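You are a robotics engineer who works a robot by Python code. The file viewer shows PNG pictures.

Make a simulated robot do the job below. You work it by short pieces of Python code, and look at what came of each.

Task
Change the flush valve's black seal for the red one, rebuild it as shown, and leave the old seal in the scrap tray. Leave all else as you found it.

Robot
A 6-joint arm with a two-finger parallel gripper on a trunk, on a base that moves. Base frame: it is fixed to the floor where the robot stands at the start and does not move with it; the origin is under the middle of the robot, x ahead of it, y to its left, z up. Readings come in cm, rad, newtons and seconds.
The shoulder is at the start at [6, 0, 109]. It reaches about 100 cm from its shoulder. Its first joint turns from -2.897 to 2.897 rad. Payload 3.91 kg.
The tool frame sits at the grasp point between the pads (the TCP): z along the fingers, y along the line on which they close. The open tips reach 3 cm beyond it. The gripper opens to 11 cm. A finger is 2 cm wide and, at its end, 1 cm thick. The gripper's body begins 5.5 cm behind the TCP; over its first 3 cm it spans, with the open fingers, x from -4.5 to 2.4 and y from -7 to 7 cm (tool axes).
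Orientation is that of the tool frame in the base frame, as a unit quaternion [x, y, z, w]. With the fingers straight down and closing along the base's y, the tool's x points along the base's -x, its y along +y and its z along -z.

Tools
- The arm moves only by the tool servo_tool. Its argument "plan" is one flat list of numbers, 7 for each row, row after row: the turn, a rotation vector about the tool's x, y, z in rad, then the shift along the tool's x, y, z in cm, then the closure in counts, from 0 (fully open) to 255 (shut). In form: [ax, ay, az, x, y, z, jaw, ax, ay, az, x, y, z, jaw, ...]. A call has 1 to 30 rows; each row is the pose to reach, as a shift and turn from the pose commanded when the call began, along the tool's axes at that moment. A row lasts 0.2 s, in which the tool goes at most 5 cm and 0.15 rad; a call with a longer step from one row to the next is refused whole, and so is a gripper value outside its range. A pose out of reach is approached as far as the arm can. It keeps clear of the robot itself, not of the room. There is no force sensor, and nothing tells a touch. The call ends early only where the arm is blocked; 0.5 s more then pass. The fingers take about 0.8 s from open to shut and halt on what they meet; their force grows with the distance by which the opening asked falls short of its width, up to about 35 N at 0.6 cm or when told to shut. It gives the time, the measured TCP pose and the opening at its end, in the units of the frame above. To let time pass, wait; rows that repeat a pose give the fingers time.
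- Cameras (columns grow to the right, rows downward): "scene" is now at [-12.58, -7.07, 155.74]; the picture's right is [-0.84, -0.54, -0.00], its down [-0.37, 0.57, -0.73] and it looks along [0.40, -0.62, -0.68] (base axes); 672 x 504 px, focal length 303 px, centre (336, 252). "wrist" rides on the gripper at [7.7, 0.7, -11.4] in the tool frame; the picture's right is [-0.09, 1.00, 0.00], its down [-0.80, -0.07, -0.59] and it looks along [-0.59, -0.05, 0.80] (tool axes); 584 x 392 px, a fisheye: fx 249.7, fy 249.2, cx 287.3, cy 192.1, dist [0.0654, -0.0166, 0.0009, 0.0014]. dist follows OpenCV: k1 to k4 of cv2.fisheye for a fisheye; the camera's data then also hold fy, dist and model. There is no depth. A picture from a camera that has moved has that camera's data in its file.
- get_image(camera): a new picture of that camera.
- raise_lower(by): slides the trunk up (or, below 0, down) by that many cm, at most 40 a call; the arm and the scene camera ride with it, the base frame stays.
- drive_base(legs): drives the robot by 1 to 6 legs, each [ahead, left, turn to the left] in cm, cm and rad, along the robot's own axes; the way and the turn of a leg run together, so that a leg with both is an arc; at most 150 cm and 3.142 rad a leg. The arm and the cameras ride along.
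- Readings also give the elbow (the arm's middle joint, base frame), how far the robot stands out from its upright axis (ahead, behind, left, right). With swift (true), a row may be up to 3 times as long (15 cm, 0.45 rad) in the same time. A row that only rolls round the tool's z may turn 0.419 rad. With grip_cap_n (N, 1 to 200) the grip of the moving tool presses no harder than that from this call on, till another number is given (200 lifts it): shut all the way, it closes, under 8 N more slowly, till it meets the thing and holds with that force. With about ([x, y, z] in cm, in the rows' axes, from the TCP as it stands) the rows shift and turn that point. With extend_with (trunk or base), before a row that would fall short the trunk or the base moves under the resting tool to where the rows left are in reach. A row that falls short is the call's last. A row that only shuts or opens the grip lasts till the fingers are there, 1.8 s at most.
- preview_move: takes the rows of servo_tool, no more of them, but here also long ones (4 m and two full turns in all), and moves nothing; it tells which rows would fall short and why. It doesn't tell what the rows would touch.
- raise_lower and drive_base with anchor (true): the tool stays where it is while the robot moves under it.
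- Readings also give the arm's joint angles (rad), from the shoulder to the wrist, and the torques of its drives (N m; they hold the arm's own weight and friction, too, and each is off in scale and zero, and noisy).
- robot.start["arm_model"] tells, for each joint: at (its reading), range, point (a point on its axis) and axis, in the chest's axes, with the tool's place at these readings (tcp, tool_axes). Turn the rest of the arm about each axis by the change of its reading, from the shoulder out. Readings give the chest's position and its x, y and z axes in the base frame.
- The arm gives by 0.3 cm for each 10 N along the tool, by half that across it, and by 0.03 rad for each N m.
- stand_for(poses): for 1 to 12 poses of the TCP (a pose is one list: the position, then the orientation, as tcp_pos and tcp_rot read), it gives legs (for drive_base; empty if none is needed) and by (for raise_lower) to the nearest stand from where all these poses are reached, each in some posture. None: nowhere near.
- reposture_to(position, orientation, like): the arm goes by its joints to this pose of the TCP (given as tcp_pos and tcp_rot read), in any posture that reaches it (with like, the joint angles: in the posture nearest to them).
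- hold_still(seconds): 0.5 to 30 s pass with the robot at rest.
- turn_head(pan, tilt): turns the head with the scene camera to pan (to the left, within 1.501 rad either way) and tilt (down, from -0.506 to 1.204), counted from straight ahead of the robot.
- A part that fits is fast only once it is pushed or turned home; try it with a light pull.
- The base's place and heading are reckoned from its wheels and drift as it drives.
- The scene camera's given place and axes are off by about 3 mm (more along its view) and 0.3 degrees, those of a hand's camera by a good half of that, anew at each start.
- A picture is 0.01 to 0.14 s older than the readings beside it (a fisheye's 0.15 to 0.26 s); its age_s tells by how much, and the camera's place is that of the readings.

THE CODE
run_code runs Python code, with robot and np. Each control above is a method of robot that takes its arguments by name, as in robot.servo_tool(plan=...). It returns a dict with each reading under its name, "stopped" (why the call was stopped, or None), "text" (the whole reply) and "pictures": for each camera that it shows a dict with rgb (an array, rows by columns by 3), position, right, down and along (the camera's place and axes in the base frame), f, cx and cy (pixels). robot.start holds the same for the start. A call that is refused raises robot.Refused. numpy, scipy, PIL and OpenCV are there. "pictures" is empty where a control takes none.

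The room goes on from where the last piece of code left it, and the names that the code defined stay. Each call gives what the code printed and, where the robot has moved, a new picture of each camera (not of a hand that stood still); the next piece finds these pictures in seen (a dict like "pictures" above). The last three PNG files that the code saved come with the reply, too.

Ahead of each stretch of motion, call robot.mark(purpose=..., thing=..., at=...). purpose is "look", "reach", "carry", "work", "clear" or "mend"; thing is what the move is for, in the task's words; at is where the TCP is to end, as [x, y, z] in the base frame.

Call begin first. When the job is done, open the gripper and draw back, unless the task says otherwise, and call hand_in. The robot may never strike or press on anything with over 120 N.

Request:
begin()

```text
The code runs in /workdir/runs/start0.
time: 0.0
tcp_pos: [-3.68, -31.54, 131.84]
tcp_rot: [0.0, 1.0, 0.0, 0.0]
width: 11.01
joint angles: [1.667, 0.019, 0.0, 1.405, 0.0, 1.717, -1.667]
joint torques: [-0.42, -6.77, -0.31, -9.35, -1.08, 0.0, 0.01]
elbow: [6.37, 4.24, 152.34]
trunk travel left (down, up): [-50.5, 3.5]
robot x, y, heading: [-0.28, -0.16, -0.006]
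stands out: [28.0, 28.0, 28.0, 38.5]
chest position: [-0.03, -0.07, 109.1]
chest axes: [[1.0, 0.0, 0.0007], [0.0, 1.0, 0.0006], [-0.0007, -0.0006, 1.0]]
head pan, tilt: [-0.995, 0.747]
at 0 s; pictures: scene, wrist
```

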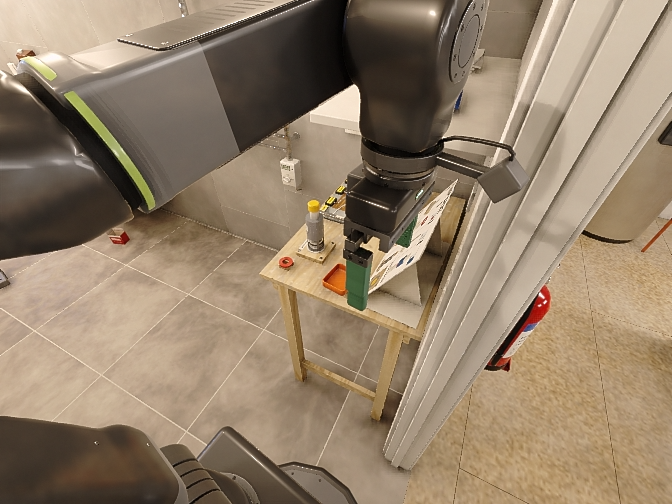

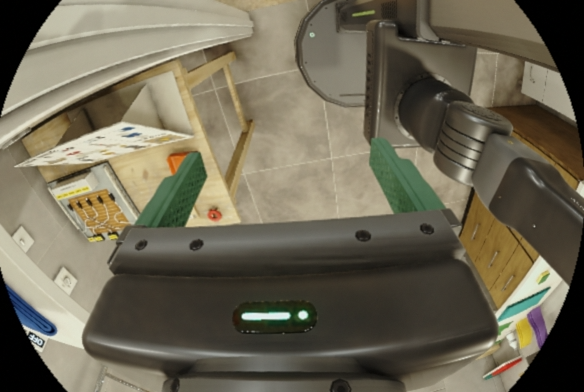

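```python
from PIL import Image
import cv2, json
print(robot.start.keys())
print(robot.start['arm_model'])
for k,v in robot.start['pictures'].items():
    print(k,{a:(b if a!='rgb' else b.shape) for a,b in v.items()})
def crop(img,box,s,name):
    im=Image.fromarray(img).crop(box)
    im=im.resize((int(im.width*s),int(im.height*s)),Image.LANCZOS); im.save(name)
crop(robot.start['pictures']['scene']['rgb'],(240,150,480,350),4.5,'a.png')
crop(robot.start['pictures']['wrist']['rgb'],(0,40,280,280),4,'b.png')
```

```text
dict_keys(['stopped', 'text', 'time', 'tcp_pos', 'tcp_rot', 'width', 'joint angles', 'joint torques', 'elbow', 'trunk travel left (down, up)', 'robot x, y, heading', 'stands out', 'chest position', 'chest axes', 'head pan, tilt', 'pictures', 'arm_model'])
{'at': [1.66749, 0.01955, 0.0, 1.40534, -0.00017, 1.71671, -1.66749], 'range': [[-2.86234, 2.86234], [-1.46608, 2.05949], [0.0, 0.0], [0.03491, 2.6529], [-2.86234, 2.86234], [-2.00713, 2.00713], [-3.00197, 3.00197]], 'point': [[6.06, 0.06, -17.99], [6.07, 0.07, 0.01], [6.06, -0.17, 12.91], [6.5, 4.24, 43.09], [5.33, -7.83, 39.83], [-3.49, -31.31, 43.41], [-3.49, -31.31, 36.41]], 'axis': [[-0.0007, -0.0006, -1.0], [0.9953, -0.0966, -0.0006], [0.0, 0.0, 0.0], [0.9953, -0.0966, -0.0006], [-0.0955, -0.9846, 0.1461], [0.9953, -0.0966, -0.0007], [-0.0008, -0.0006, -1.0]], 'slides': [False, False, False, False, False, False, False], 'tcp': [-3.5, -31.32, 22.91], 'tool_axes': [[-1.0, 0.0001, 0.0008], [0.0001, 1.0, -0.0006], [-0.0008, -0.0006, -1.0]]}
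scene {'position': array([-12.58,  -7.07, 155.74]), 'right': array([-0.8386, -0.5447, -0.0009]), 'down': array([-0.3693,  0.5699, -0.7341]), 'along': array([ 0.4004, -0.6153, -0.6791]), 'f': 303.4, 'cx': 336.0, 'cy': 252.0, 'age_s': 0.018, 'rgb': (504, 672, 3)}
wrist {'position': array([-11.47, -30.77, 143.33]), 'right': array([8.680e-02, 9.962e-01, 2.000e-04]), 'down': array([ 0.8017, -0.0701,  0.5936]), 'along': array([ 0.5913, -0.0514, -0.8048]), 'f': 249.7, 'cx': 287.3, 'cy': 192.1, 'fy': 249.2, 'dist': array([ 0.0654, -0.0166,  0.0009,  0.0014]), 'model': 'fisheye', 'age_s': 0.23, 'rgb': (392, 584, 3)}
at 0 s; pictures: a.png, b.png
```

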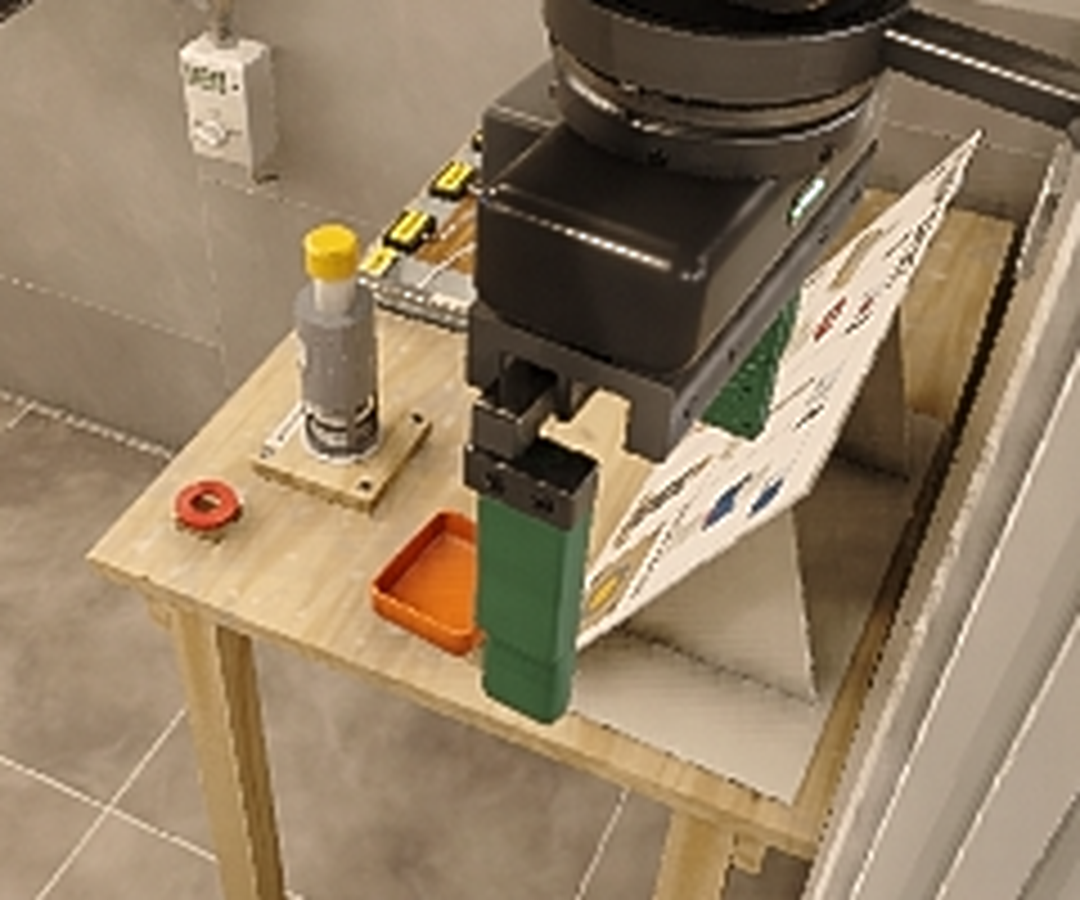

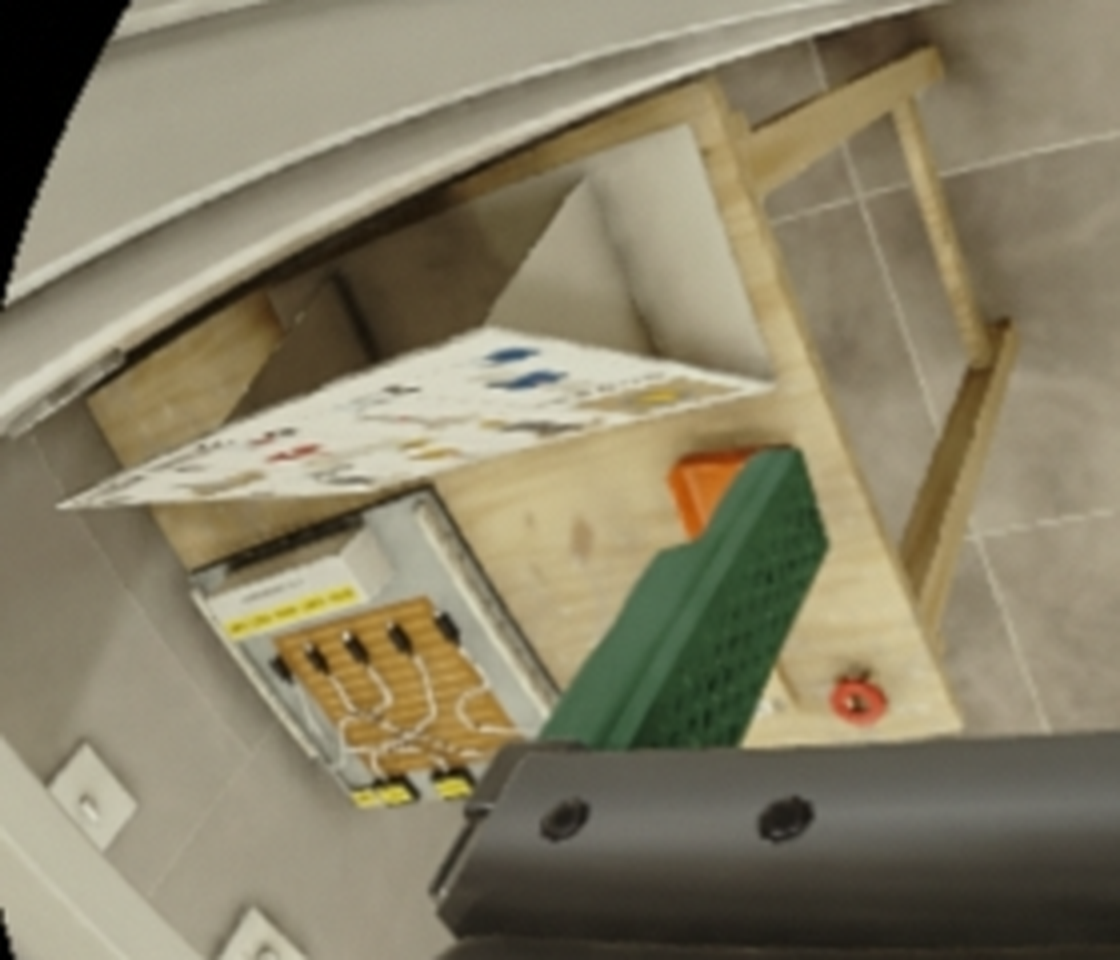

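```python
from scipy.spatial.transform import Rotation as Rot
np.set_printoptions(precision=3,suppress=True,linewidth=150)
def ray(p,u,v):
    if p.get('model')=='fisheye':
        K=np.array([[p['f'],0,p['cx']],[0,p['fy'],p['cy']],[0,0,1.]])
        xd=(u-p['cx'])/p['f']; yd=(v-p['cy'])/p['fy']
        td=np.hypot(xd,yd); k=p['dist']; t=td
        for _ in range(20):
            f=t*(1+k[0]*t**2+k[1]*t**4+k[2]*t**6+k[3]*t**8)-td
            df=1+3*k[0]*t**2+5*k[1]*t**4+7*k[2]*t**6+9*k[3]*t**8
            t-=f/df
        s=np.sin(t)/max(td,1e-9)
        d=np.array([xd*s,yd*s,np.cos(t)])
    else:
        d=np.array([(u-p['cx'])/p['f'],(v-p['cy'])/p['f'],1.])
    d=d[0]*np.array(p['right'])+d[1]*np.array(p['down'])+d[2]*np.array(p['along'])
    return np.array(p['position'],float),d/np.linalg.norm(d)
def proj(p,X):
    X=np.atleast_2d(np.array(X,float))-np.array(p['position'])
    x=X@np.array(p['right']);y=X@np.array(p['down']);z=X@np.array(p['along'])
    if p.get('model')=='fisheye':
        r=np.hypot(x,y);t=np.arctan2(r,z);k=p['dist']
        td=t*(1+k[0]*t**2+k[1]*t**4+k[2]*t**6+k[3]*t**8)
        s=td/np.maximum(r,1e-9)
        return np.stack([p['cx']+p['f']*x*s,p['cy']+p['fy']*y*s],1)
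    return np.stack([p['cx']+p['f']*x/z,p['cy']+p['f']*y/z],1)
def tri(*obs):
    A=np.zeros((3,3));b=np.zeros(3);rs=[]
    for p,u,v in obs:
        o,d=ray(p,u,v);M=np.eye(3)-np.outer(d,d);A+=M;b+=M@o;rs.append((o,M))
    X=np.linalg.solve(A,b)
    return X,[float(np.linalg.norm(M@(X-o)).round(2)) for o,M in rs]
def onz(p,u,v,z):
    o,d=ray(p,u,v);return o+d*(z-o[2])/d[2]
S0=robot.start['pictures']['scene'];W0=robot.start['pictures']['wrist']
def s(a,b): return (S0,240+a/4.5-.5,150+b/4.5-.5)
def w(a,b): return (W0,a/4-.5,40+b/4-.5)
print('seal',tri(s(208,503),w(858,701)))
print('corner',tri(s(88,556),w(962,728)))
print('card top near',tri(s(807,495),w(490,326)))
print('card top far',tri(s(980,130),w(57,508)))
print('card bottom near',tri(s(578,650),w(775,386)))
print('stand back',tri(s(795,803),w(692,124)))
print('floor leg',onz(S0,376,420,0),onz(S0,300,381,0),onz(S0,400,468,0),onz(S0,160,208,0),onz(S0,280,252,0))
```

```text
seal (array([ 44.024, -61.746,  79.408]), [0.73, 0.73])
corner (array([ 49.94 , -53.784,  77.061]), [0.66, 0.66])
card top near (array([ -1.193, -61.585, 104.869]), [0.44, 0.44])
card top far (array([  11.457, -157.868,   77.789]), [0.1, 0.1])
card bottom near (array([  7.152, -52.44 ,  95.939]), [0.26, 0.26])
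stand back (array([ -5.705, -59.569,  82.259]), [0.48, 0.48])
floor leg [ -0.337 -60.367   0.   ] [ 41.299 -55.524   0.   ] [-17.687 -49.114   0.   ] [ 243.419 -111.049    0.   ] [ 114.773 -125.151    0.   ]
at 0 s; pictures: none, as the robot has not moved
```

```python
def ortho(p,z,x0,x1,y0,y1,res,name=None,grid=10):
    xs=np.arange(x0,x1,res);ys=np.arange(y1,y0,-res)
    XX,YY=np.meshgrid(xs,ys)
    P=np.stack([XX.ravel(),YY.ravel(),np.full(XX.size,z)],1)
    uv=proj(p,P); fr=((P-p['position'])@p['along'])>(0 if p.get('model')!='fisheye' else -20)
    uv[~fr]=-10
    im=cv2.remap(p['rgb'],uv[:,0].reshape(XX.shape).astype('f4'),uv[:,1].reshape(XX.shape).astype('f4'),cv2.INTER_CUBIC)
    if grid:
        for x in np.arange(np.ceil(x0/grid)*grid,x1,grid):
            u=int(round((x-x0)/res));cv2.line(im,(u,0),(u,8),(0,255,255),1);cv2.putText(im,'%g'%x,(u+2,20),0,.4,(0,255,255),1)
            for y in np.arange(np.ceil(y0/grid)*grid,y1,grid):
                cv2.circle(im,(u,int(round((y1-y)/res))),1,(0,255,255),-1)
        for y in np.arange(np.ceil(y0/grid)*grid,y1,grid):
            v=int(round((y1-y)/res));cv2.putText(im,'%g'%y,(2,v+4),0,.4,(0,255,255),1)
    if name: Image.fromarray(im).save(name)
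    return im
ortho(S0,0,-60,260,-160,120,0.35,'a.png',20)
ortho(W0,0,-60,260,-160,160,0.35,'b.png',20)
ortho(S0,77,-20,70,-140,-40,0.11,'c.png',10)
```

```text
at 0 s; pictures: a.png, b.png, c.png
```

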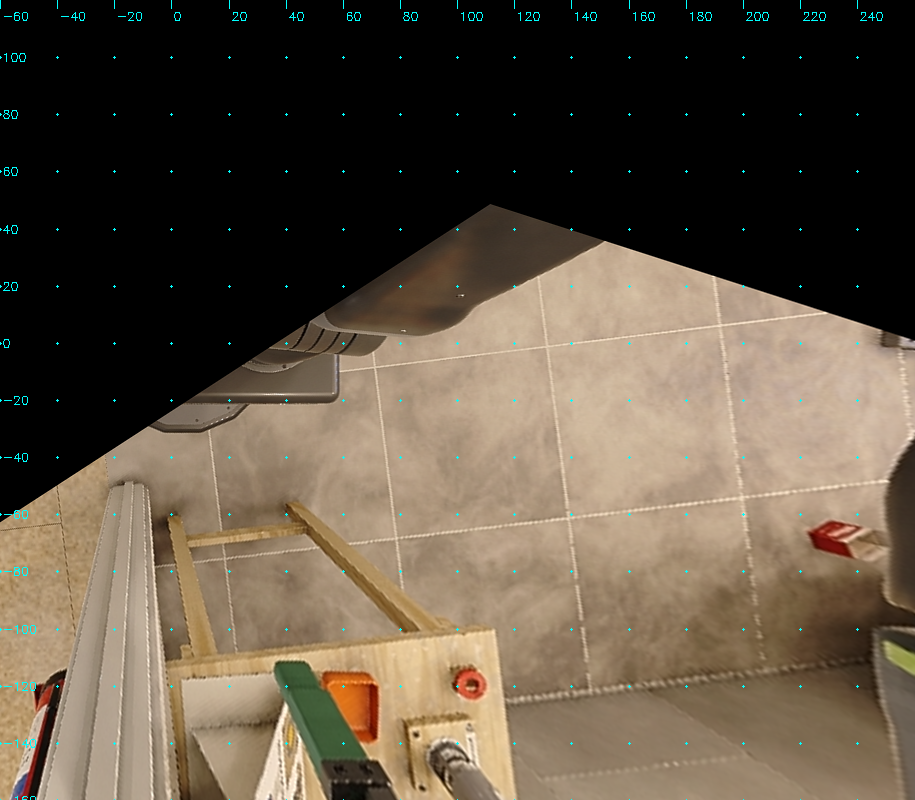

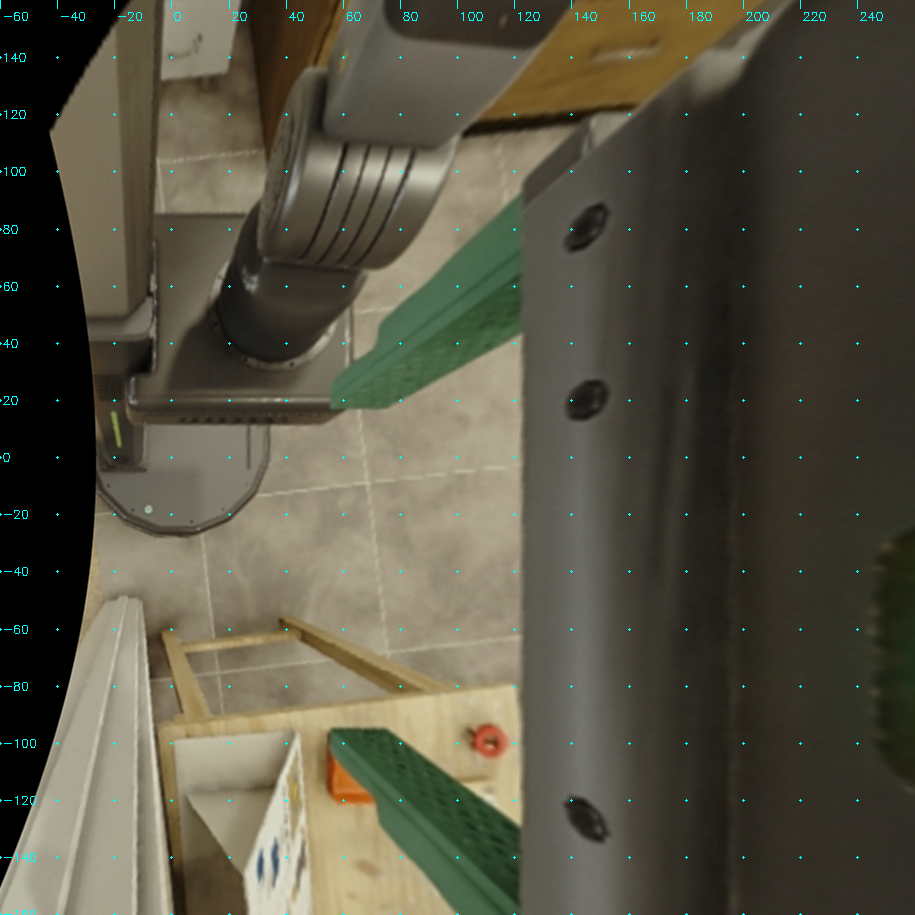

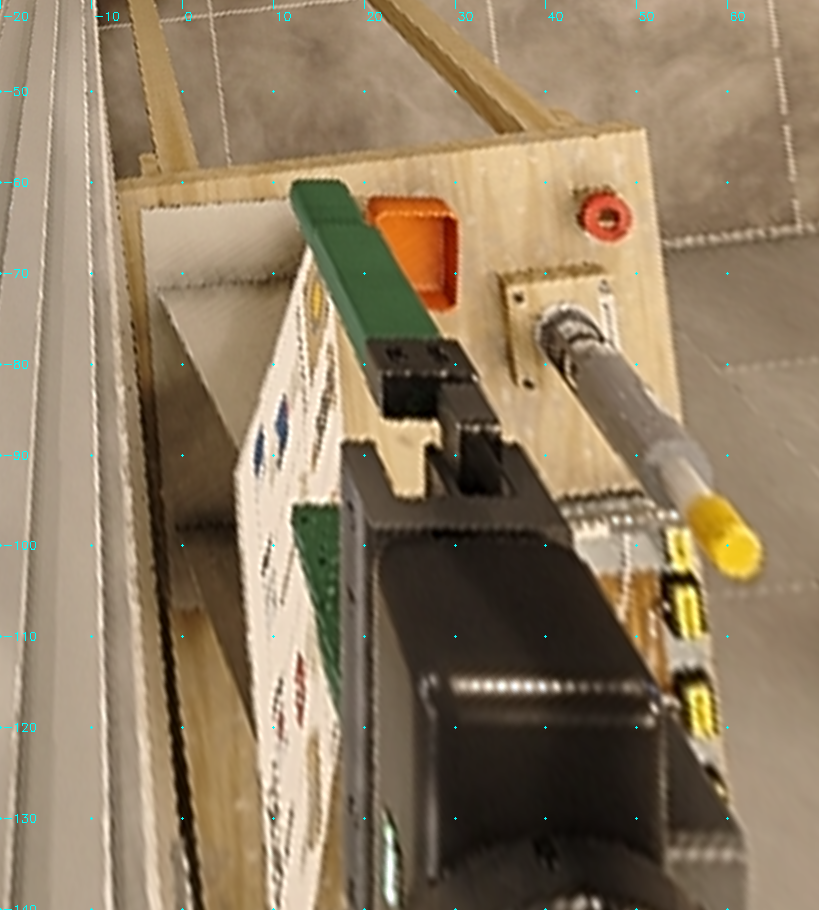

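```python
def rect(p,O,U,V,w,h,res,name=None):
    a=np.arange(0,w,res);b=np.arange(0,h,res)
    A,B=np.meshgrid(a,b)
    P=np.array(O)+A.reshape(-1,1)*np.array(U)+B.reshape(-1,1)*np.array(V)
    uv=proj(p,P)
    im=cv2.remap(p['rgb'],uv[:,0].reshape(A.shape).astype('f4'),uv[:,1].reshape(A.shape).astype('f4'),cv2.INTER_CUBIC)
    if name: Image.fromarray(im).save(name)
    return im
bn=onz(*w(775,386),78); print(bn, onz(*s(578,650),78))
tn=np.array([-1.2,-61.6,104.9])
o,d=ray(*s(980,130)); print(onz(*s(980,130),105),onz(*w(57,508),105))
U=np.array([-0.1,0.995,0]);V=bn-tn;V-=U*(V@U);L=np.linalg.norm(V);V/=L;print(L,V)
rect(S0,tn-U*55-V*3,U,V,60,40,0.07,'a.png');rect(W0,tn-U*55-V*3,U,V,60,40,0.07,'b.png')
crop(S0['rgb'],(270,190,350,280),12,'c.png')
```

```text
[ 13.829 -60.521  78.   ] [ 13.415 -66.207  78.   ]
[   3.085 -105.372  105.   ] [   1.919 -104.97   105.   ]
30.829657802398295 [ 0.486  0.049 -0.873]
at 0 s; pictures: a.png, b.png, c.png
```

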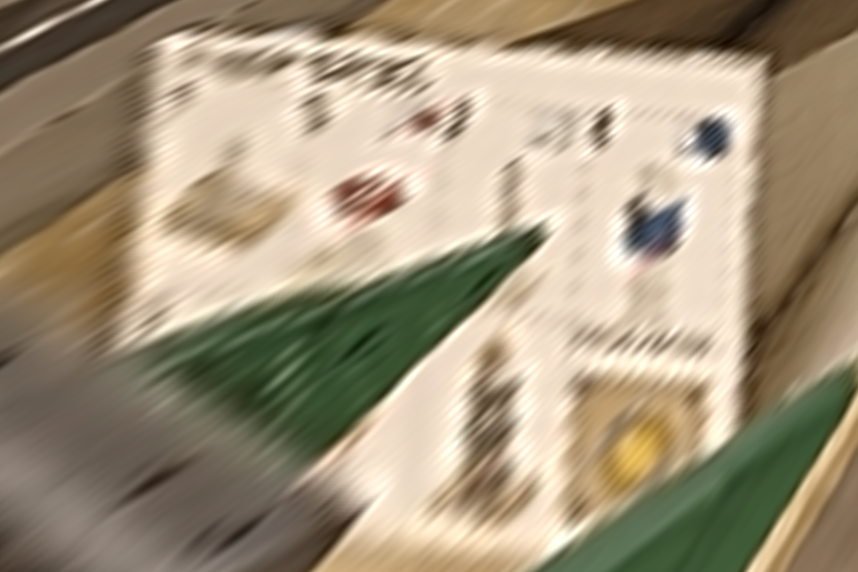

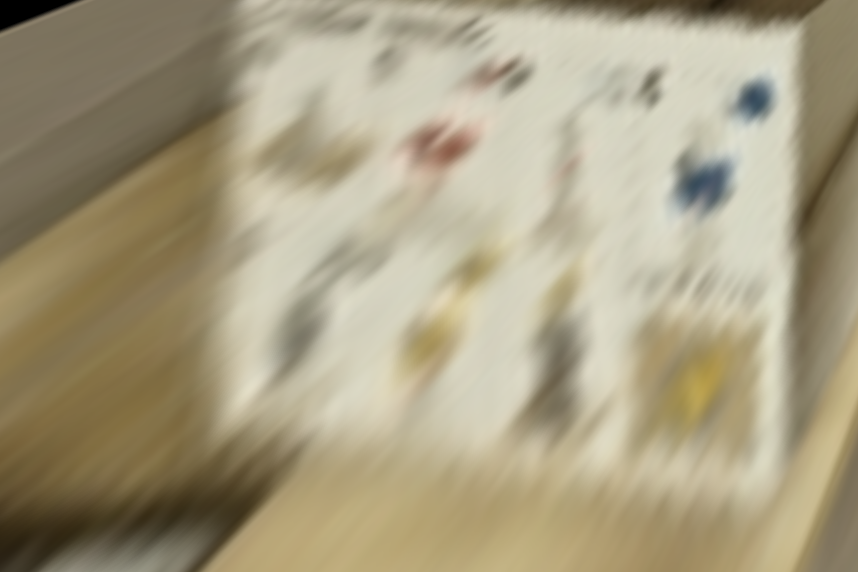

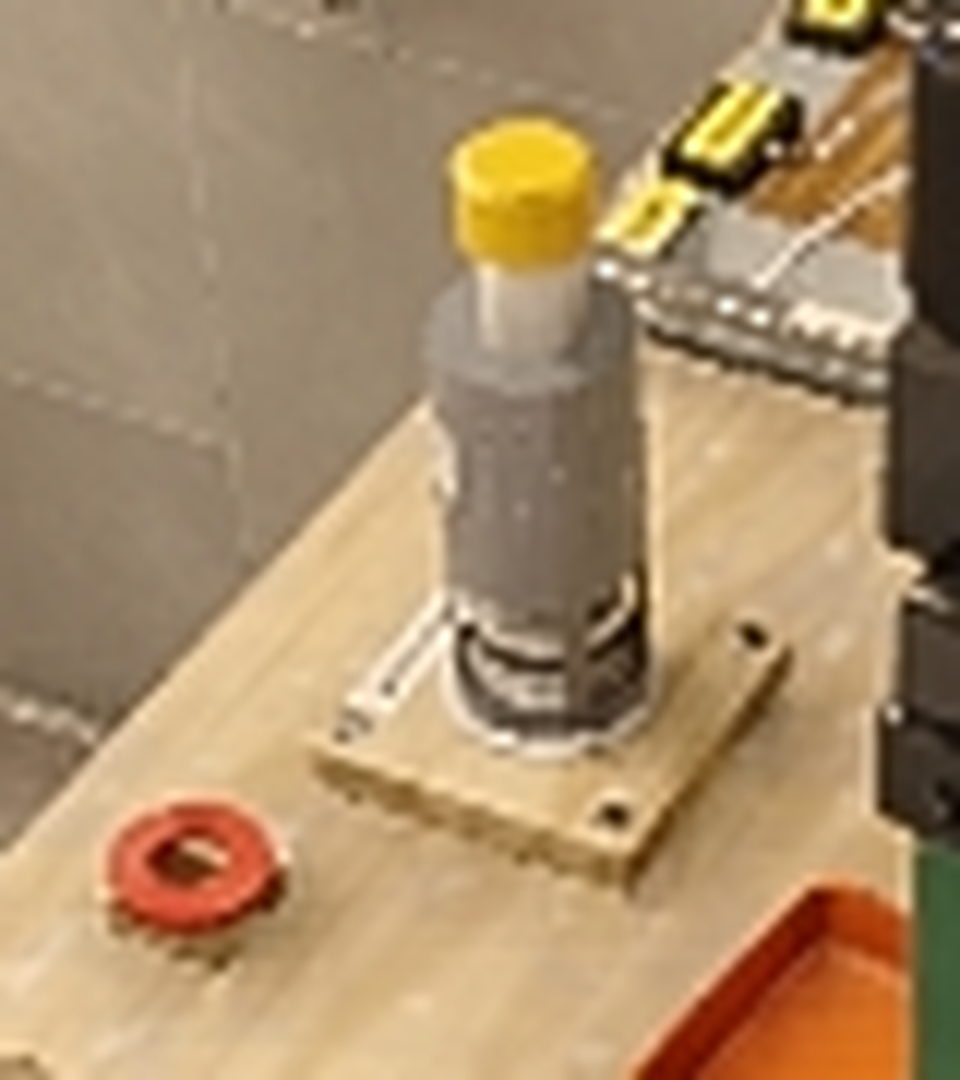

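```python
robot.mark(purpose="reach",thing="flush valve",at=[64,-64,132])
r=robot.drive_base(legs=[[26,0,0],[104,0,-1.465]])
print(r['text'])
```

```text
time: 6.9
tcp_pos: [66.91, -64.24, 131.83]
tcp_rot: [0.658, 0.753, -0.001, 0.0]
width: 11.01
joint angles: [1.669, 0.021, 0.0, 1.405, 0.0, 1.716, -1.669]
joint torques: [-0.24, -6.54, 0.0, -9.47, -0.95, 0.04, -0.02]
elbow: [103.53, -69.32, 151.86]
trunk travel left (down, up): [-50.5, 3.5]
robot x, y, heading: [98.73, -63.7, -1.437]
stands out: [28.0, 28.0, 28.0, 38.5]
chest position: [98.56, -63.59, 108.91]
chest axes: [[0.1345, -0.9909, 0.001], [0.9909, 0.1345, 0.0006], [-0.0008, 0.0009, 1.0]]
head pan, tilt: [-0.995, 0.747]
cut short: leg 2
at 7 s; pictures: scene, wrist
```

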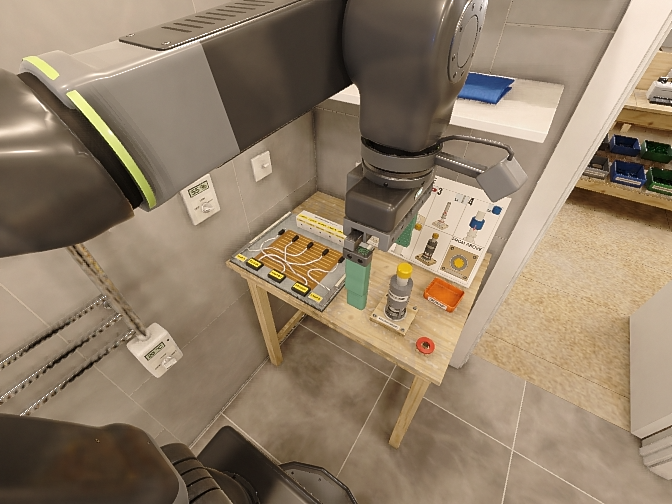

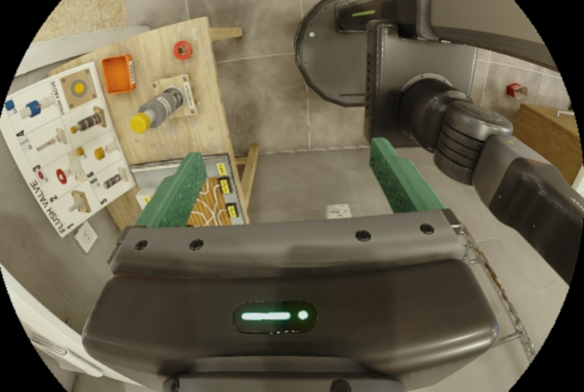

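```python
print({k:v for k,v in r.items() if k not in('pictures','text')})
S1=seen['scene'];W1=seen['wrist']
print({a:b for a,b in S1.items() if a!='rgb'});print({a:b for a,b in W1.items() if a!='rgb'})
crop(S1['rgb'],(350,160,520,390),5,'a.png')
def virt(p,target,fov,n=900,up=(0,0,1),name=None,m=None):
    m=m or n
    o=np.array(p['position']);z=np.array(target,float)-o;z/=np.linalg.norm(z)
    x=np.cross(z,up);x/=np.linalg.norm(x);y=np.cross(z,x)
    f=n/2/np.tan(fov/2)
    A,B=np.meshgrid((np.arange(n)-n/2)/f,(np.arange(m)-m/2)/f)
    P=o+z+A.reshape(-1,1)*x+B.reshape(-1,1)*y
    uv=proj(p,P)
    im=cv2.remap(p['rgb'],uv[:,0].reshape(A.shape).astype('f4'),uv[:,1].reshape(A.shape).astype('f4'),cv2.INTER_LANCZOS4)
    if name: Image.fromarray(im).save(name)
    return dict(rgb=im,position=o,right=x,down=y,along=z,f=f,cx=n/2,cy=m/2)
virt(W1,(8,-83,92),0.8,1100,name='b.png',m=800)
ortho(W1,0,0,180,-160,0,0.2,'c.png',20)
```

```text
{'stopped': None, 'time': 6.9, 'tcp_pos': [66.91, -64.24, 131.83], 'tcp_rot': [0.658, 0.753, -0.001, 0.0], 'width': 11.01, 'joint angles': [1.669, 0.021, 0.0, 1.405, 0.0, 1.716, -1.669], 'joint torques': [-0.24, -6.54, 0.0, -9.47, -0.95, 0.04, -0.02], 'elbow': [103.53, -69.32, 151.86], 'trunk travel left (down, up)': [-50.5, 3.5], 'robot x, y, heading': [98.73, -63.7, -1.437], 'stands out': [28.0, 28.0, 28.0, 38.5], 'chest position': [98.56, -63.59, 108.91], 'chest axes': [[0.1345, -0.9909, 0.001], [0.9909, 0.1345, 0.0006], [-0.0008, 0.0009, 1.0]], 'head pan, tilt': [-0.995, 0.747], 'cut short': 'leg 2'}
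{'position': array([ 89.86, -52.17, 155.73]), 'right': array([-0.652,  0.758, -0.001]), 'down': array([ 0.515,  0.442, -0.734]), 'along': array([-0.556, -0.48 , -0.679]), 'f': 303.4, 'cx': 336.0, 'cy': 252.0, 'age_s': 0.033}
{'position': array([ 66.28, -56.42, 143.22]), 'right': array([0.999, 0.047, 0.003]), 'down': array([ 0.036, -0.802,  0.596]), 'along': array([ 0.03 , -0.595, -0.803]), 'f': 249.7, 'cx': 287.3, 'cy': 192.1, 'fy': 249.2, 'dist': array([ 0.065, -0.017,  0.001,  0.001]), 'model': 'fisheye', 'age_s': 0.245}
at 7 s; pictures: a.png, b.png, c.png
```

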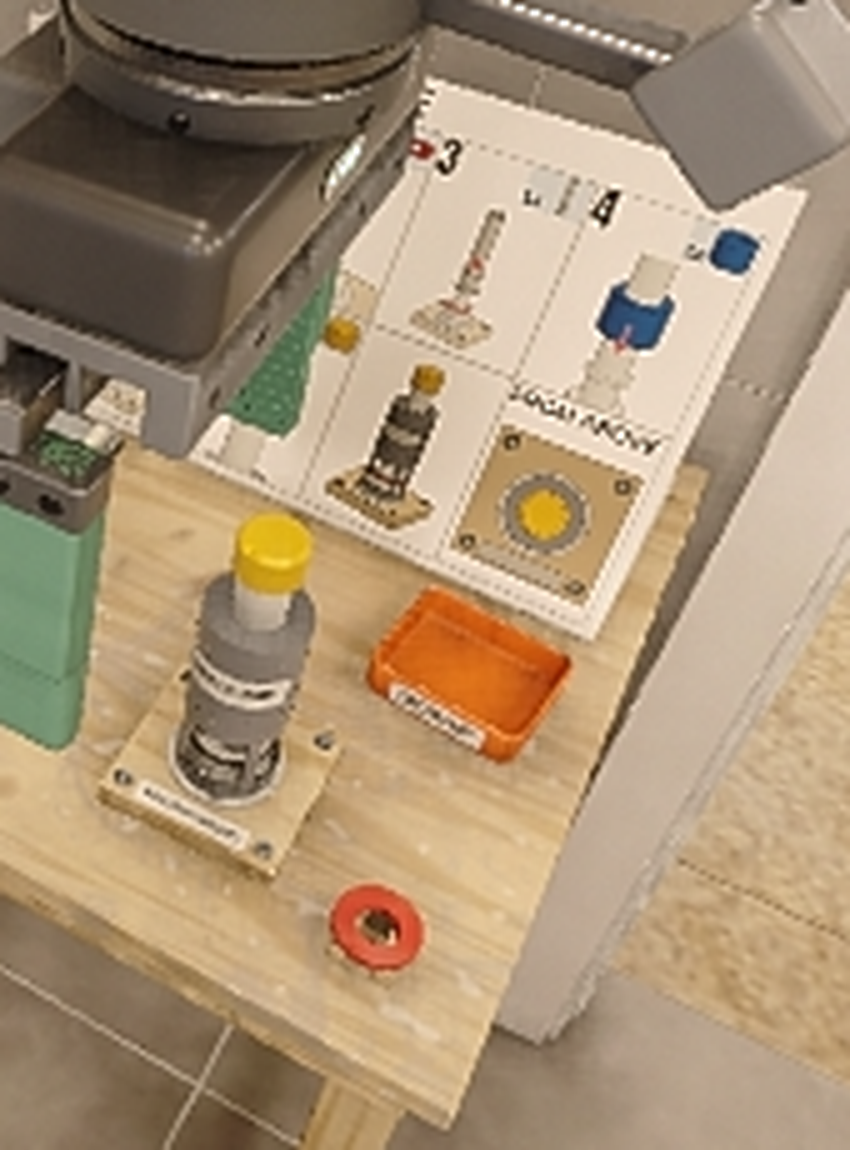

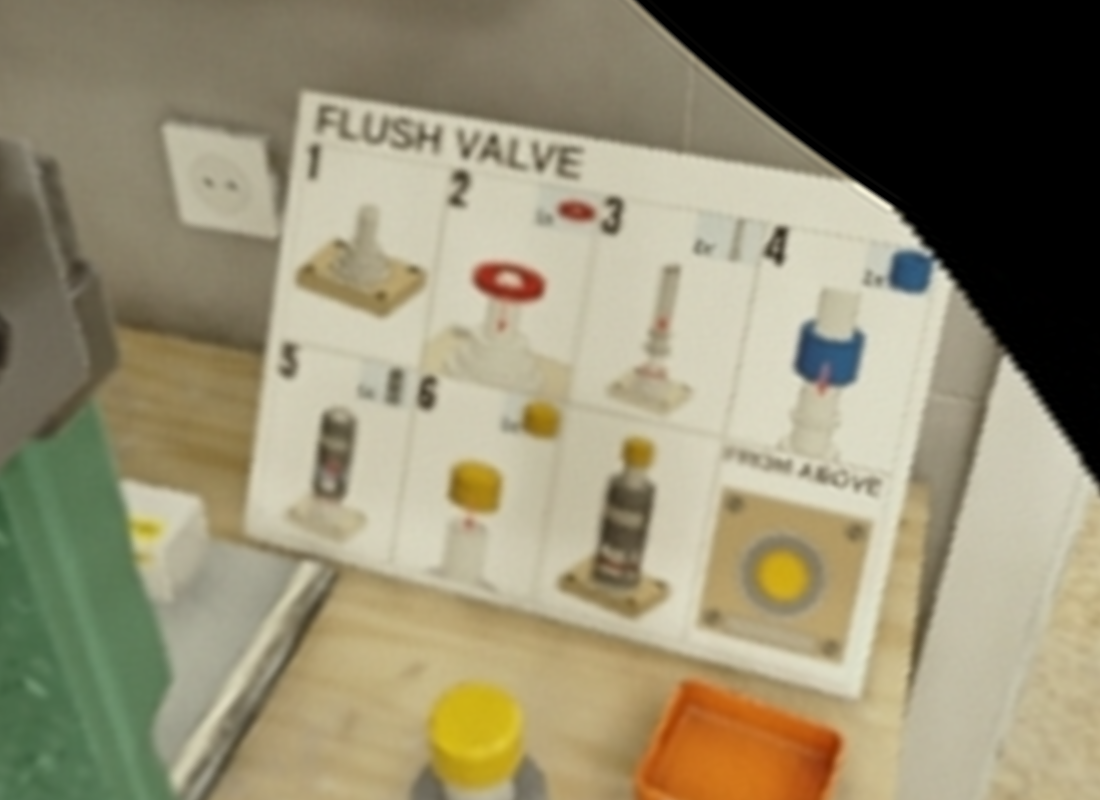

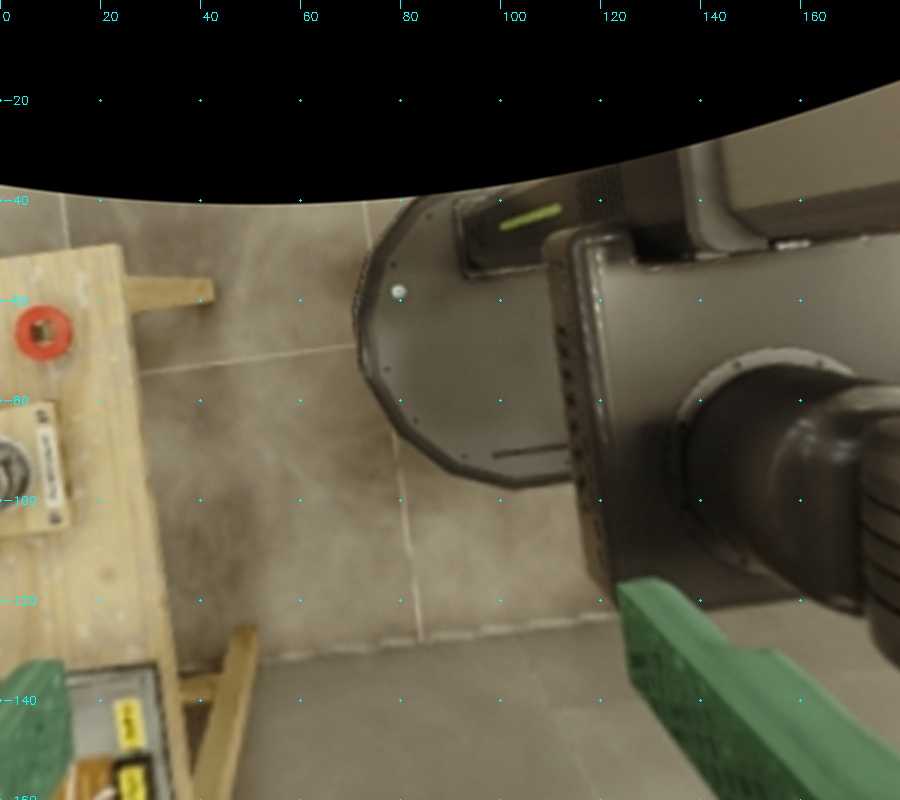

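```python
def zoom(p,box,s,name,step=10):
    im=Image.fromarray(p['rgb']).crop(box)
    im=np.array(im.resize((int(im.width*s),int(im.height*s)),Image.BICUBIC))
    for u in range((box[0]//step+1)*step,box[2],step):
        x=int((u+.5-box[0])*s);cv2.line(im,(x,0),(x,8),(0,255,255),1);cv2.putText(im,str(u),(x-12,22),0,.45,(0,255,255),1)
    for v in range((box[1]//step+1)*step,box[3],step):
        y=int((v+.5-box[1])*s);cv2.line(im,(0,y),(8,y),(0,255,255),1);cv2.putText(im,str(v),(10,y+4),0,.45,(0,255,255),1)
    Image.fromarray(im).save(name)
zoom(S1,(360,255,470,390),8,'a.png')
zoom(W1,(95,10,225,145),8,'b.png')
```

```text
at 7 s; pictures: a.png, b.png
```

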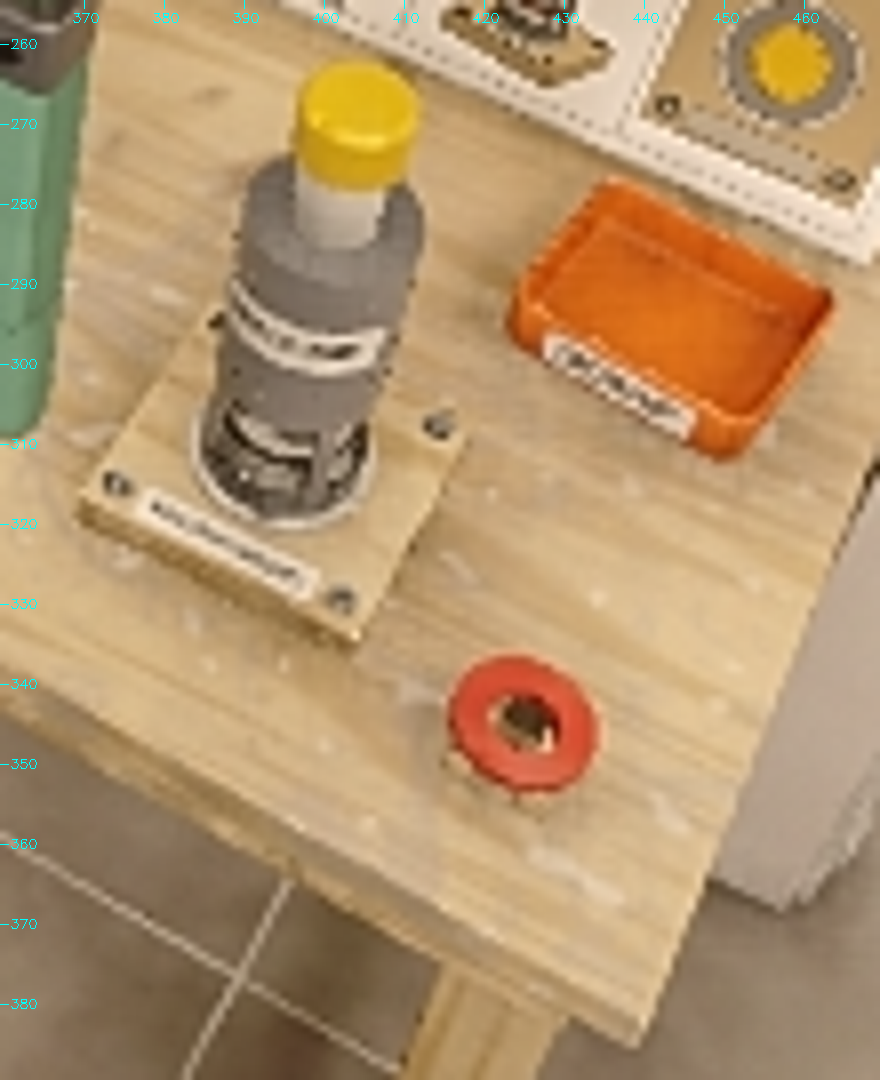

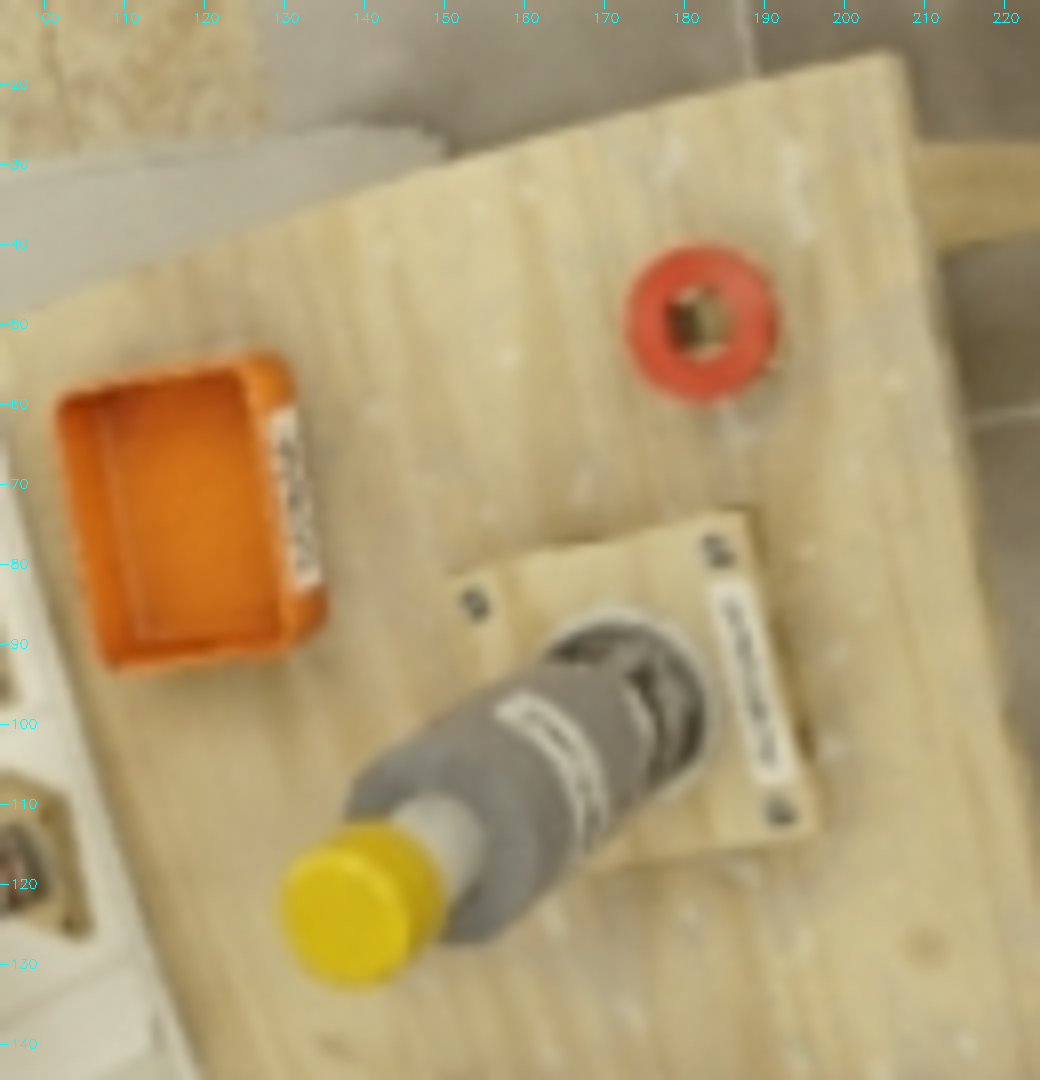

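```python
def s1(a,b): return (S1,360+a/8-.5,255+b/8-.5)
def w1(a,b): return (W1,95+a/8-.5,10+b/8-.5)
print('seal',tri(s1(523,720),w1(702,324)), tri(s1(523,720),w1(702,324),s(208,503),w(858,701)))
print('cap top',tri(s1(359,106),w1(344,918)), tri(s1(359,106),w1(344,918),(S0,270+523/12-.5,190+160/12-.5)))
print('screw FR',tri(s1(340,600),w1(716,551)))
print('screw FL',tri(s1(117,485),w1(780,812)))
print('screw BR',tri(s1(438,425),w1(474,603)))
print('table corner',tri(s1(640,1025),w1(893,50)))
print('tray BR top',tri(s1(835,295),w1(57,402)))
print('tray BL top',tri(s1(607,178),w1(108,672)))
print('tray FR top',tri(s1(742,425),w1(247,360)))
print('tray FL top',tri(s1(510,300),w1(290,648)))
```

```text
seal (array([ 42.406, -61.34 ,  83.363]), [0.7, 0.7]) (array([ 41.96 , -60.925,  81.885]), [1.29, 0.35, 1.08, 0.91])
cap top (array([ 36.643, -74.013,  99.085]), [0.69, 0.69]) (array([ 38.531, -72.916, 101.132]), [0.96, 0.58, 0.62])
screw FR (array([ 41.444, -68.653,  81.731]), [0.75, 0.75])
screw FL (array([ 42.131, -77.74 ,  80.791]), [0.73, 0.73])
screw BR (array([ 33.19 , -69.645,  82.594]), [0.78, 0.78])
table corner (array([ 48.19 , -53.747,  81.731]), [0.75, 0.75])
tray BR top (array([ 22.443, -60.619,  87.706]), [0.65, 0.65])
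tray BL top (array([ 19.834, -70.181,  84.708]), [0.77, 0.77])
tray FR top (array([ 28.755, -60.651,  86.24 ]), [0.83, 0.83])
tray FL top (array([ 25.342, -70.776,  81.721]), [0.8, 0.8])
at 7 s; pictures: none, as the robot has not moved
```

```python
for i in range(2):
    a=robot.get_image(camera='wrist');b=robot.get_image(camera='scene')
    print(a['text']);
    for q in (a['pictures']['wrist'],b['pictures']['scene']):
        print({k:(v.tolist() if hasattr(v,'tolist') else v) for k,v in q.items() if k!='rgb'})
W1b=a['pictures']['wrist'];S1b=b['pictures']['scene']
g=lambda p:cv2.cvtColor(p['rgb'],cv2.COLOR_RGB2GRAY).astype('f4')
print(cv2.phaseCorrelate(g(W1)[10:140,95:225].copy(),g(W1b)[10:140,95:225].copy()),cv2.phaseCorrelate(g(S1)[255:390,370:470].copy(),g(S1b)[255:390,370:470].copy()))
print({k:(v.tolist() if hasattr(v,'tolist') else v) for k,v in W1.items() if k!='rgb'})
print([m for m in dir(robot) if not m.startswith('_')])
```

```text
taken
{'position': [66.28, -56.42, 143.22], 'right': [0.9989, 0.047, 0.0031], 'down': [0.0358, -0.8025, 0.5955], 'along': [0.0305, -0.5947, -0.8034], 'f': 249.7, 'cx': 287.3, 'cy': 192.1, 'fy': 249.2, 'dist': [0.0654, -0.0166, 0.0009, 0.0014], 'model': 'fisheye', 'age_s': 0.245}
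{'position': [89.86, -52.17, 155.73], 'right': [-0.6525, 0.7578, -0.0012], 'down': [0.5151, 0.4424, -0.7342], 'along': [-0.5558, -0.4797, -0.679], 'f': 303.4, 'cx': 336.0, 'cy': 252.0, 'age_s': 0.033}
taken
{'position': [66.28, -56.42, 143.22], 'right': [0.9989, 0.047, 0.0031], 'down': [0.0358, -0.8025, 0.5955], 'along': [0.0305, -0.5947, -0.8034], 'f': 249.7, 'cx': 287.3, 'cy': 192.1, 'fy': 249.2, 'dist': [0.0654, -0.0166, 0.0009, 0.0014], 'model': 'fisheye', 'age_s': 0.245}
{'position': [89.86, -52.17, 155.73], 'right': [-0.6525, 0.7578, -0.0012], 'down': [0.5151, 0.4424, -0.7342], 'along': [-0.5558, -0.4797, -0.679], 'f': 303.4, 'cx': 336.0, 'cy': 252.0, 'age_s': 0.033}
((0.507541170801602, 0.5094941803148032), 0.993244708025897) ((-0.0007397895318206338, 0.4953929679799245), 0.9972823387958385)
{'position': [66.28, -56.42, 143.22], 'right': [0.9989, 0.047, 0.0031], 'down': [0.0358, -0.8025, 0.5955], 'along': [0.0305, -0.5947, -0.8034], 'f': 249.7, 'cx': 287.3, 'cy': 192.1, 'fy': 249.2, 'dist': [0.0654, -0.0166, 0.0009, 0.0014], 'model': 'fisheye', 'age_s': 0.245}
['Refused', 'start']
at 7 s; pictures: none, as the robot has not moved
```

```python
from scipy.interpolate import PchipInterpolator
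def Rdown(yaw):  # yaw = heading of tool x
    x=np.array([np.cos(yaw),np.sin(yaw),0]);z=np.array([0,0,-1.]);return np.stack([x,np.cross(z,x),z],1)
YAW0=1.7050
cmd=dict(P=np.array([66.91,-64.24,131.83]),R=Rdown(YAW0),jaw=0.)
print(Rot.from_matrix(cmd['R']).as_quat())
LOG=[];PICS={}
def jaw_of(wd): return float(np.clip((11.0-wd)/11.0*255,0,255))
def rows_abs(poses):
    out=[]
    for P,R,j in poses:
        out+=list(Rot.from_matrix(cmd['R'].T@R).as_rotvec())+list(cmd['R'].T@(np.array(P)-cmd['P']))+[float(j)]
    return [float(x) for x in out]
def send(poses,**kw):
    for i in range(0,len(poses),30):
        ch=poses[i:i+30]
        r=robot.servo_tool(plan=rows_abs(ch),**kw)
        cmd.update(P=np.array(ch[-1][0],float),R=ch[-1][1],jaw=ch[-1][2])
        LOG.append((dict(cmd),{k:v for k,v in r.items() if k!='pictures'}))
        if r['stopped']: print('STOPPED',r['text']);break
    Rm=Rot.from_quat(r['tcp_rot']).as_matrix()
    print('t',r['time'],'cmd',cmd['P'],'meas-cmd',np.array(r['tcp_pos'])-cmd['P'],'rot err',Rot.from_matrix(Rm@cmd['R'].T).as_rotvec(),'w',r['width'],'\n  q',r['joint angles'],'tq',r['joint torques'])
    extra={k:v for k,v in r.items() if k not in robot.start and k!='pictures'}
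    if extra: print(extra)
    return r
def path(wps,v=18.,vend=None,acc=40.,w=0.6,blend=3.0):
    """wps: list of (P,R or None,jaw or None[,speed]); corners rounded; returns poses at 0.2 s"""
    Ps=[cmd['P']];Rs=[cmd['R']];Js=[cmd['jaw']];Vs=[]
    for wp in wps:
        Ps.append(np.array(wp[0],float));Rs.append(Rs[-1] if len(wp)<2 or wp[1] is None else wp[1]);Js.append(Js[-1] if len(wp)<3 or wp[2] is None else wp[2]);Vs.append(wp[3] if len(wp)>3 else v)
    rv=[Rot.from_matrix(R@Rs[0].T).as_rotvec() for R in Rs]
    k=v/w
    X=np.array([np.r_[P,k*a] for P,a in zip(Ps,rv)])
    L=np.maximum(np.linalg.norm(np.diff(X,axis=0),axis=1),1e-4);S=np.r_[0,np.cumsum(L)]
    ss=np.linspace(0,S[-1],max(int(S[-1]/0.02),10));XX=np.stack([np.interp(ss,S,X[:,i]) for i in range(6)],1)
    for i in range(1,len(X)-1):
        b=min(blend if np.isscalar(blend) else blend[i-1],L[i-1]*.5,L[i]*.5)
        if b<=0: continue
        m=np.abs(ss-S[i])<b;t=((ss[m]-S[i]+b)/(2*b))[:,None]
        A=X[i]-(X[i]-X[i-1])/L[i-1]*b;B=X[i]+(X[i+1]-X[i])/L[i]*b
        XX[m]=(1-t)**2*A+2*t*(1-t)*X[i]+t**2*B
    JJ=np.interp(ss,S,Js)
    vv=np.array(Vs,float)[np.clip(np.searchsorted(S,ss,side='right')-1,0,len(Vs)-1)];ds=ss[1]-ss[0]
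    vv[0]=min(vv[0],2);vv[-1]=min(vv[-1],2)
    for i in range(1,len(vv)): vv[i]=min(vv[i],np.sqrt(vv[i-1]**2+2*acc*ds))
    for i in range(len(vv)-2,-1,-1): vv[i]=min(vv[i],np.sqrt(vv[i+1]**2+2*acc*ds))
    T=np.r_[0,np.cumsum(ds/(.5*(vv[1:]+vv[:-1])))];n=int(np.ceil(T[-1]/.2))
    out=[]
    for t in np.linspace(0,T[-1],n+1)[1:]:
        x=np.array([np.interp(t,T,XX[:,i]) for i in range(6)])
        out.append((x[:3],Rot.from_rotvec(x[3:]/k).as_matrix()@Rs[0],float(np.interp(t,T,JJ))))
    return out
def snap(name,r=None):
    a=robot.get_image(camera='wrist')['pictures']['wrist'];b=robot.get_image(camera='scene')['pictures']['scene']
    PICS[name]=dict(w=a,s=b,cmd=dict(cmd),r=LOG[-1][1] if LOG else None);return PICS[name]
PICS['p1']=dict(w=W1,s=S1,cmd=dict(cmd),r={k:v for k,v in r.items() if k!='pictures'})
R0=Rdown(YAW0)
robot.mark(purpose="reach",thing="yellow cap",at=[45,-71,113])
r=send(path([([45,-71,113],R0,jaw_of(8))]))
snap('p2');
```

```text
[0.658 0.753 0.    0.   ]
t 10.2 cmd [ 45. -71. 113.] meas-cmd [ 0.12 -0.25 -0.1 ] rot err [ 0.003 -0.003 -0.001] w 7.99 
  q [1.553, 0.599, 0.0, 1.225, -0.003, 1.318, -1.552] tq [-0.4, -19.67, -0.2, -8.6, -1.0, 0.01, -0.03]
{"joints allow a turn about the tool's z of": [4.538, -1.396]}
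at 10 s; pictures: scene, wrist
```

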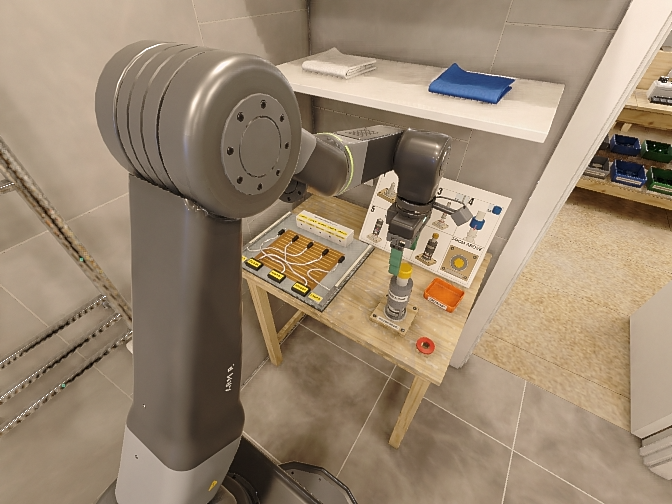

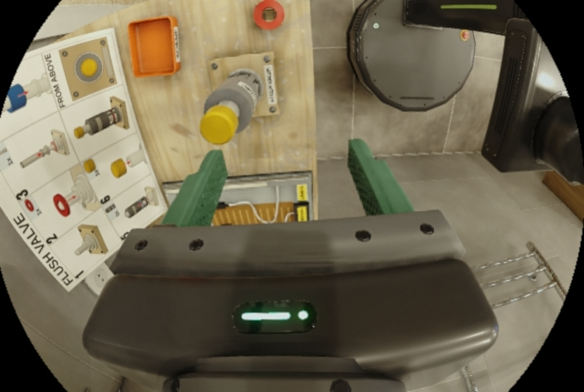

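```python
W2=PICS['p2']['w'];S2=PICS['p2']['s']
zoom(S2,(260,40,600,180),3.3,'a.png',20)
zoom(S0,(280,20,560,160),4,'b.png',20)
O=np.array([2.0,-106,106]);
rect(W2,O-U*3-V*3,U,V,52,37,0.04,'c.png');
```

```text
at 10 s; pictures: a.png, b.png, c.png
```

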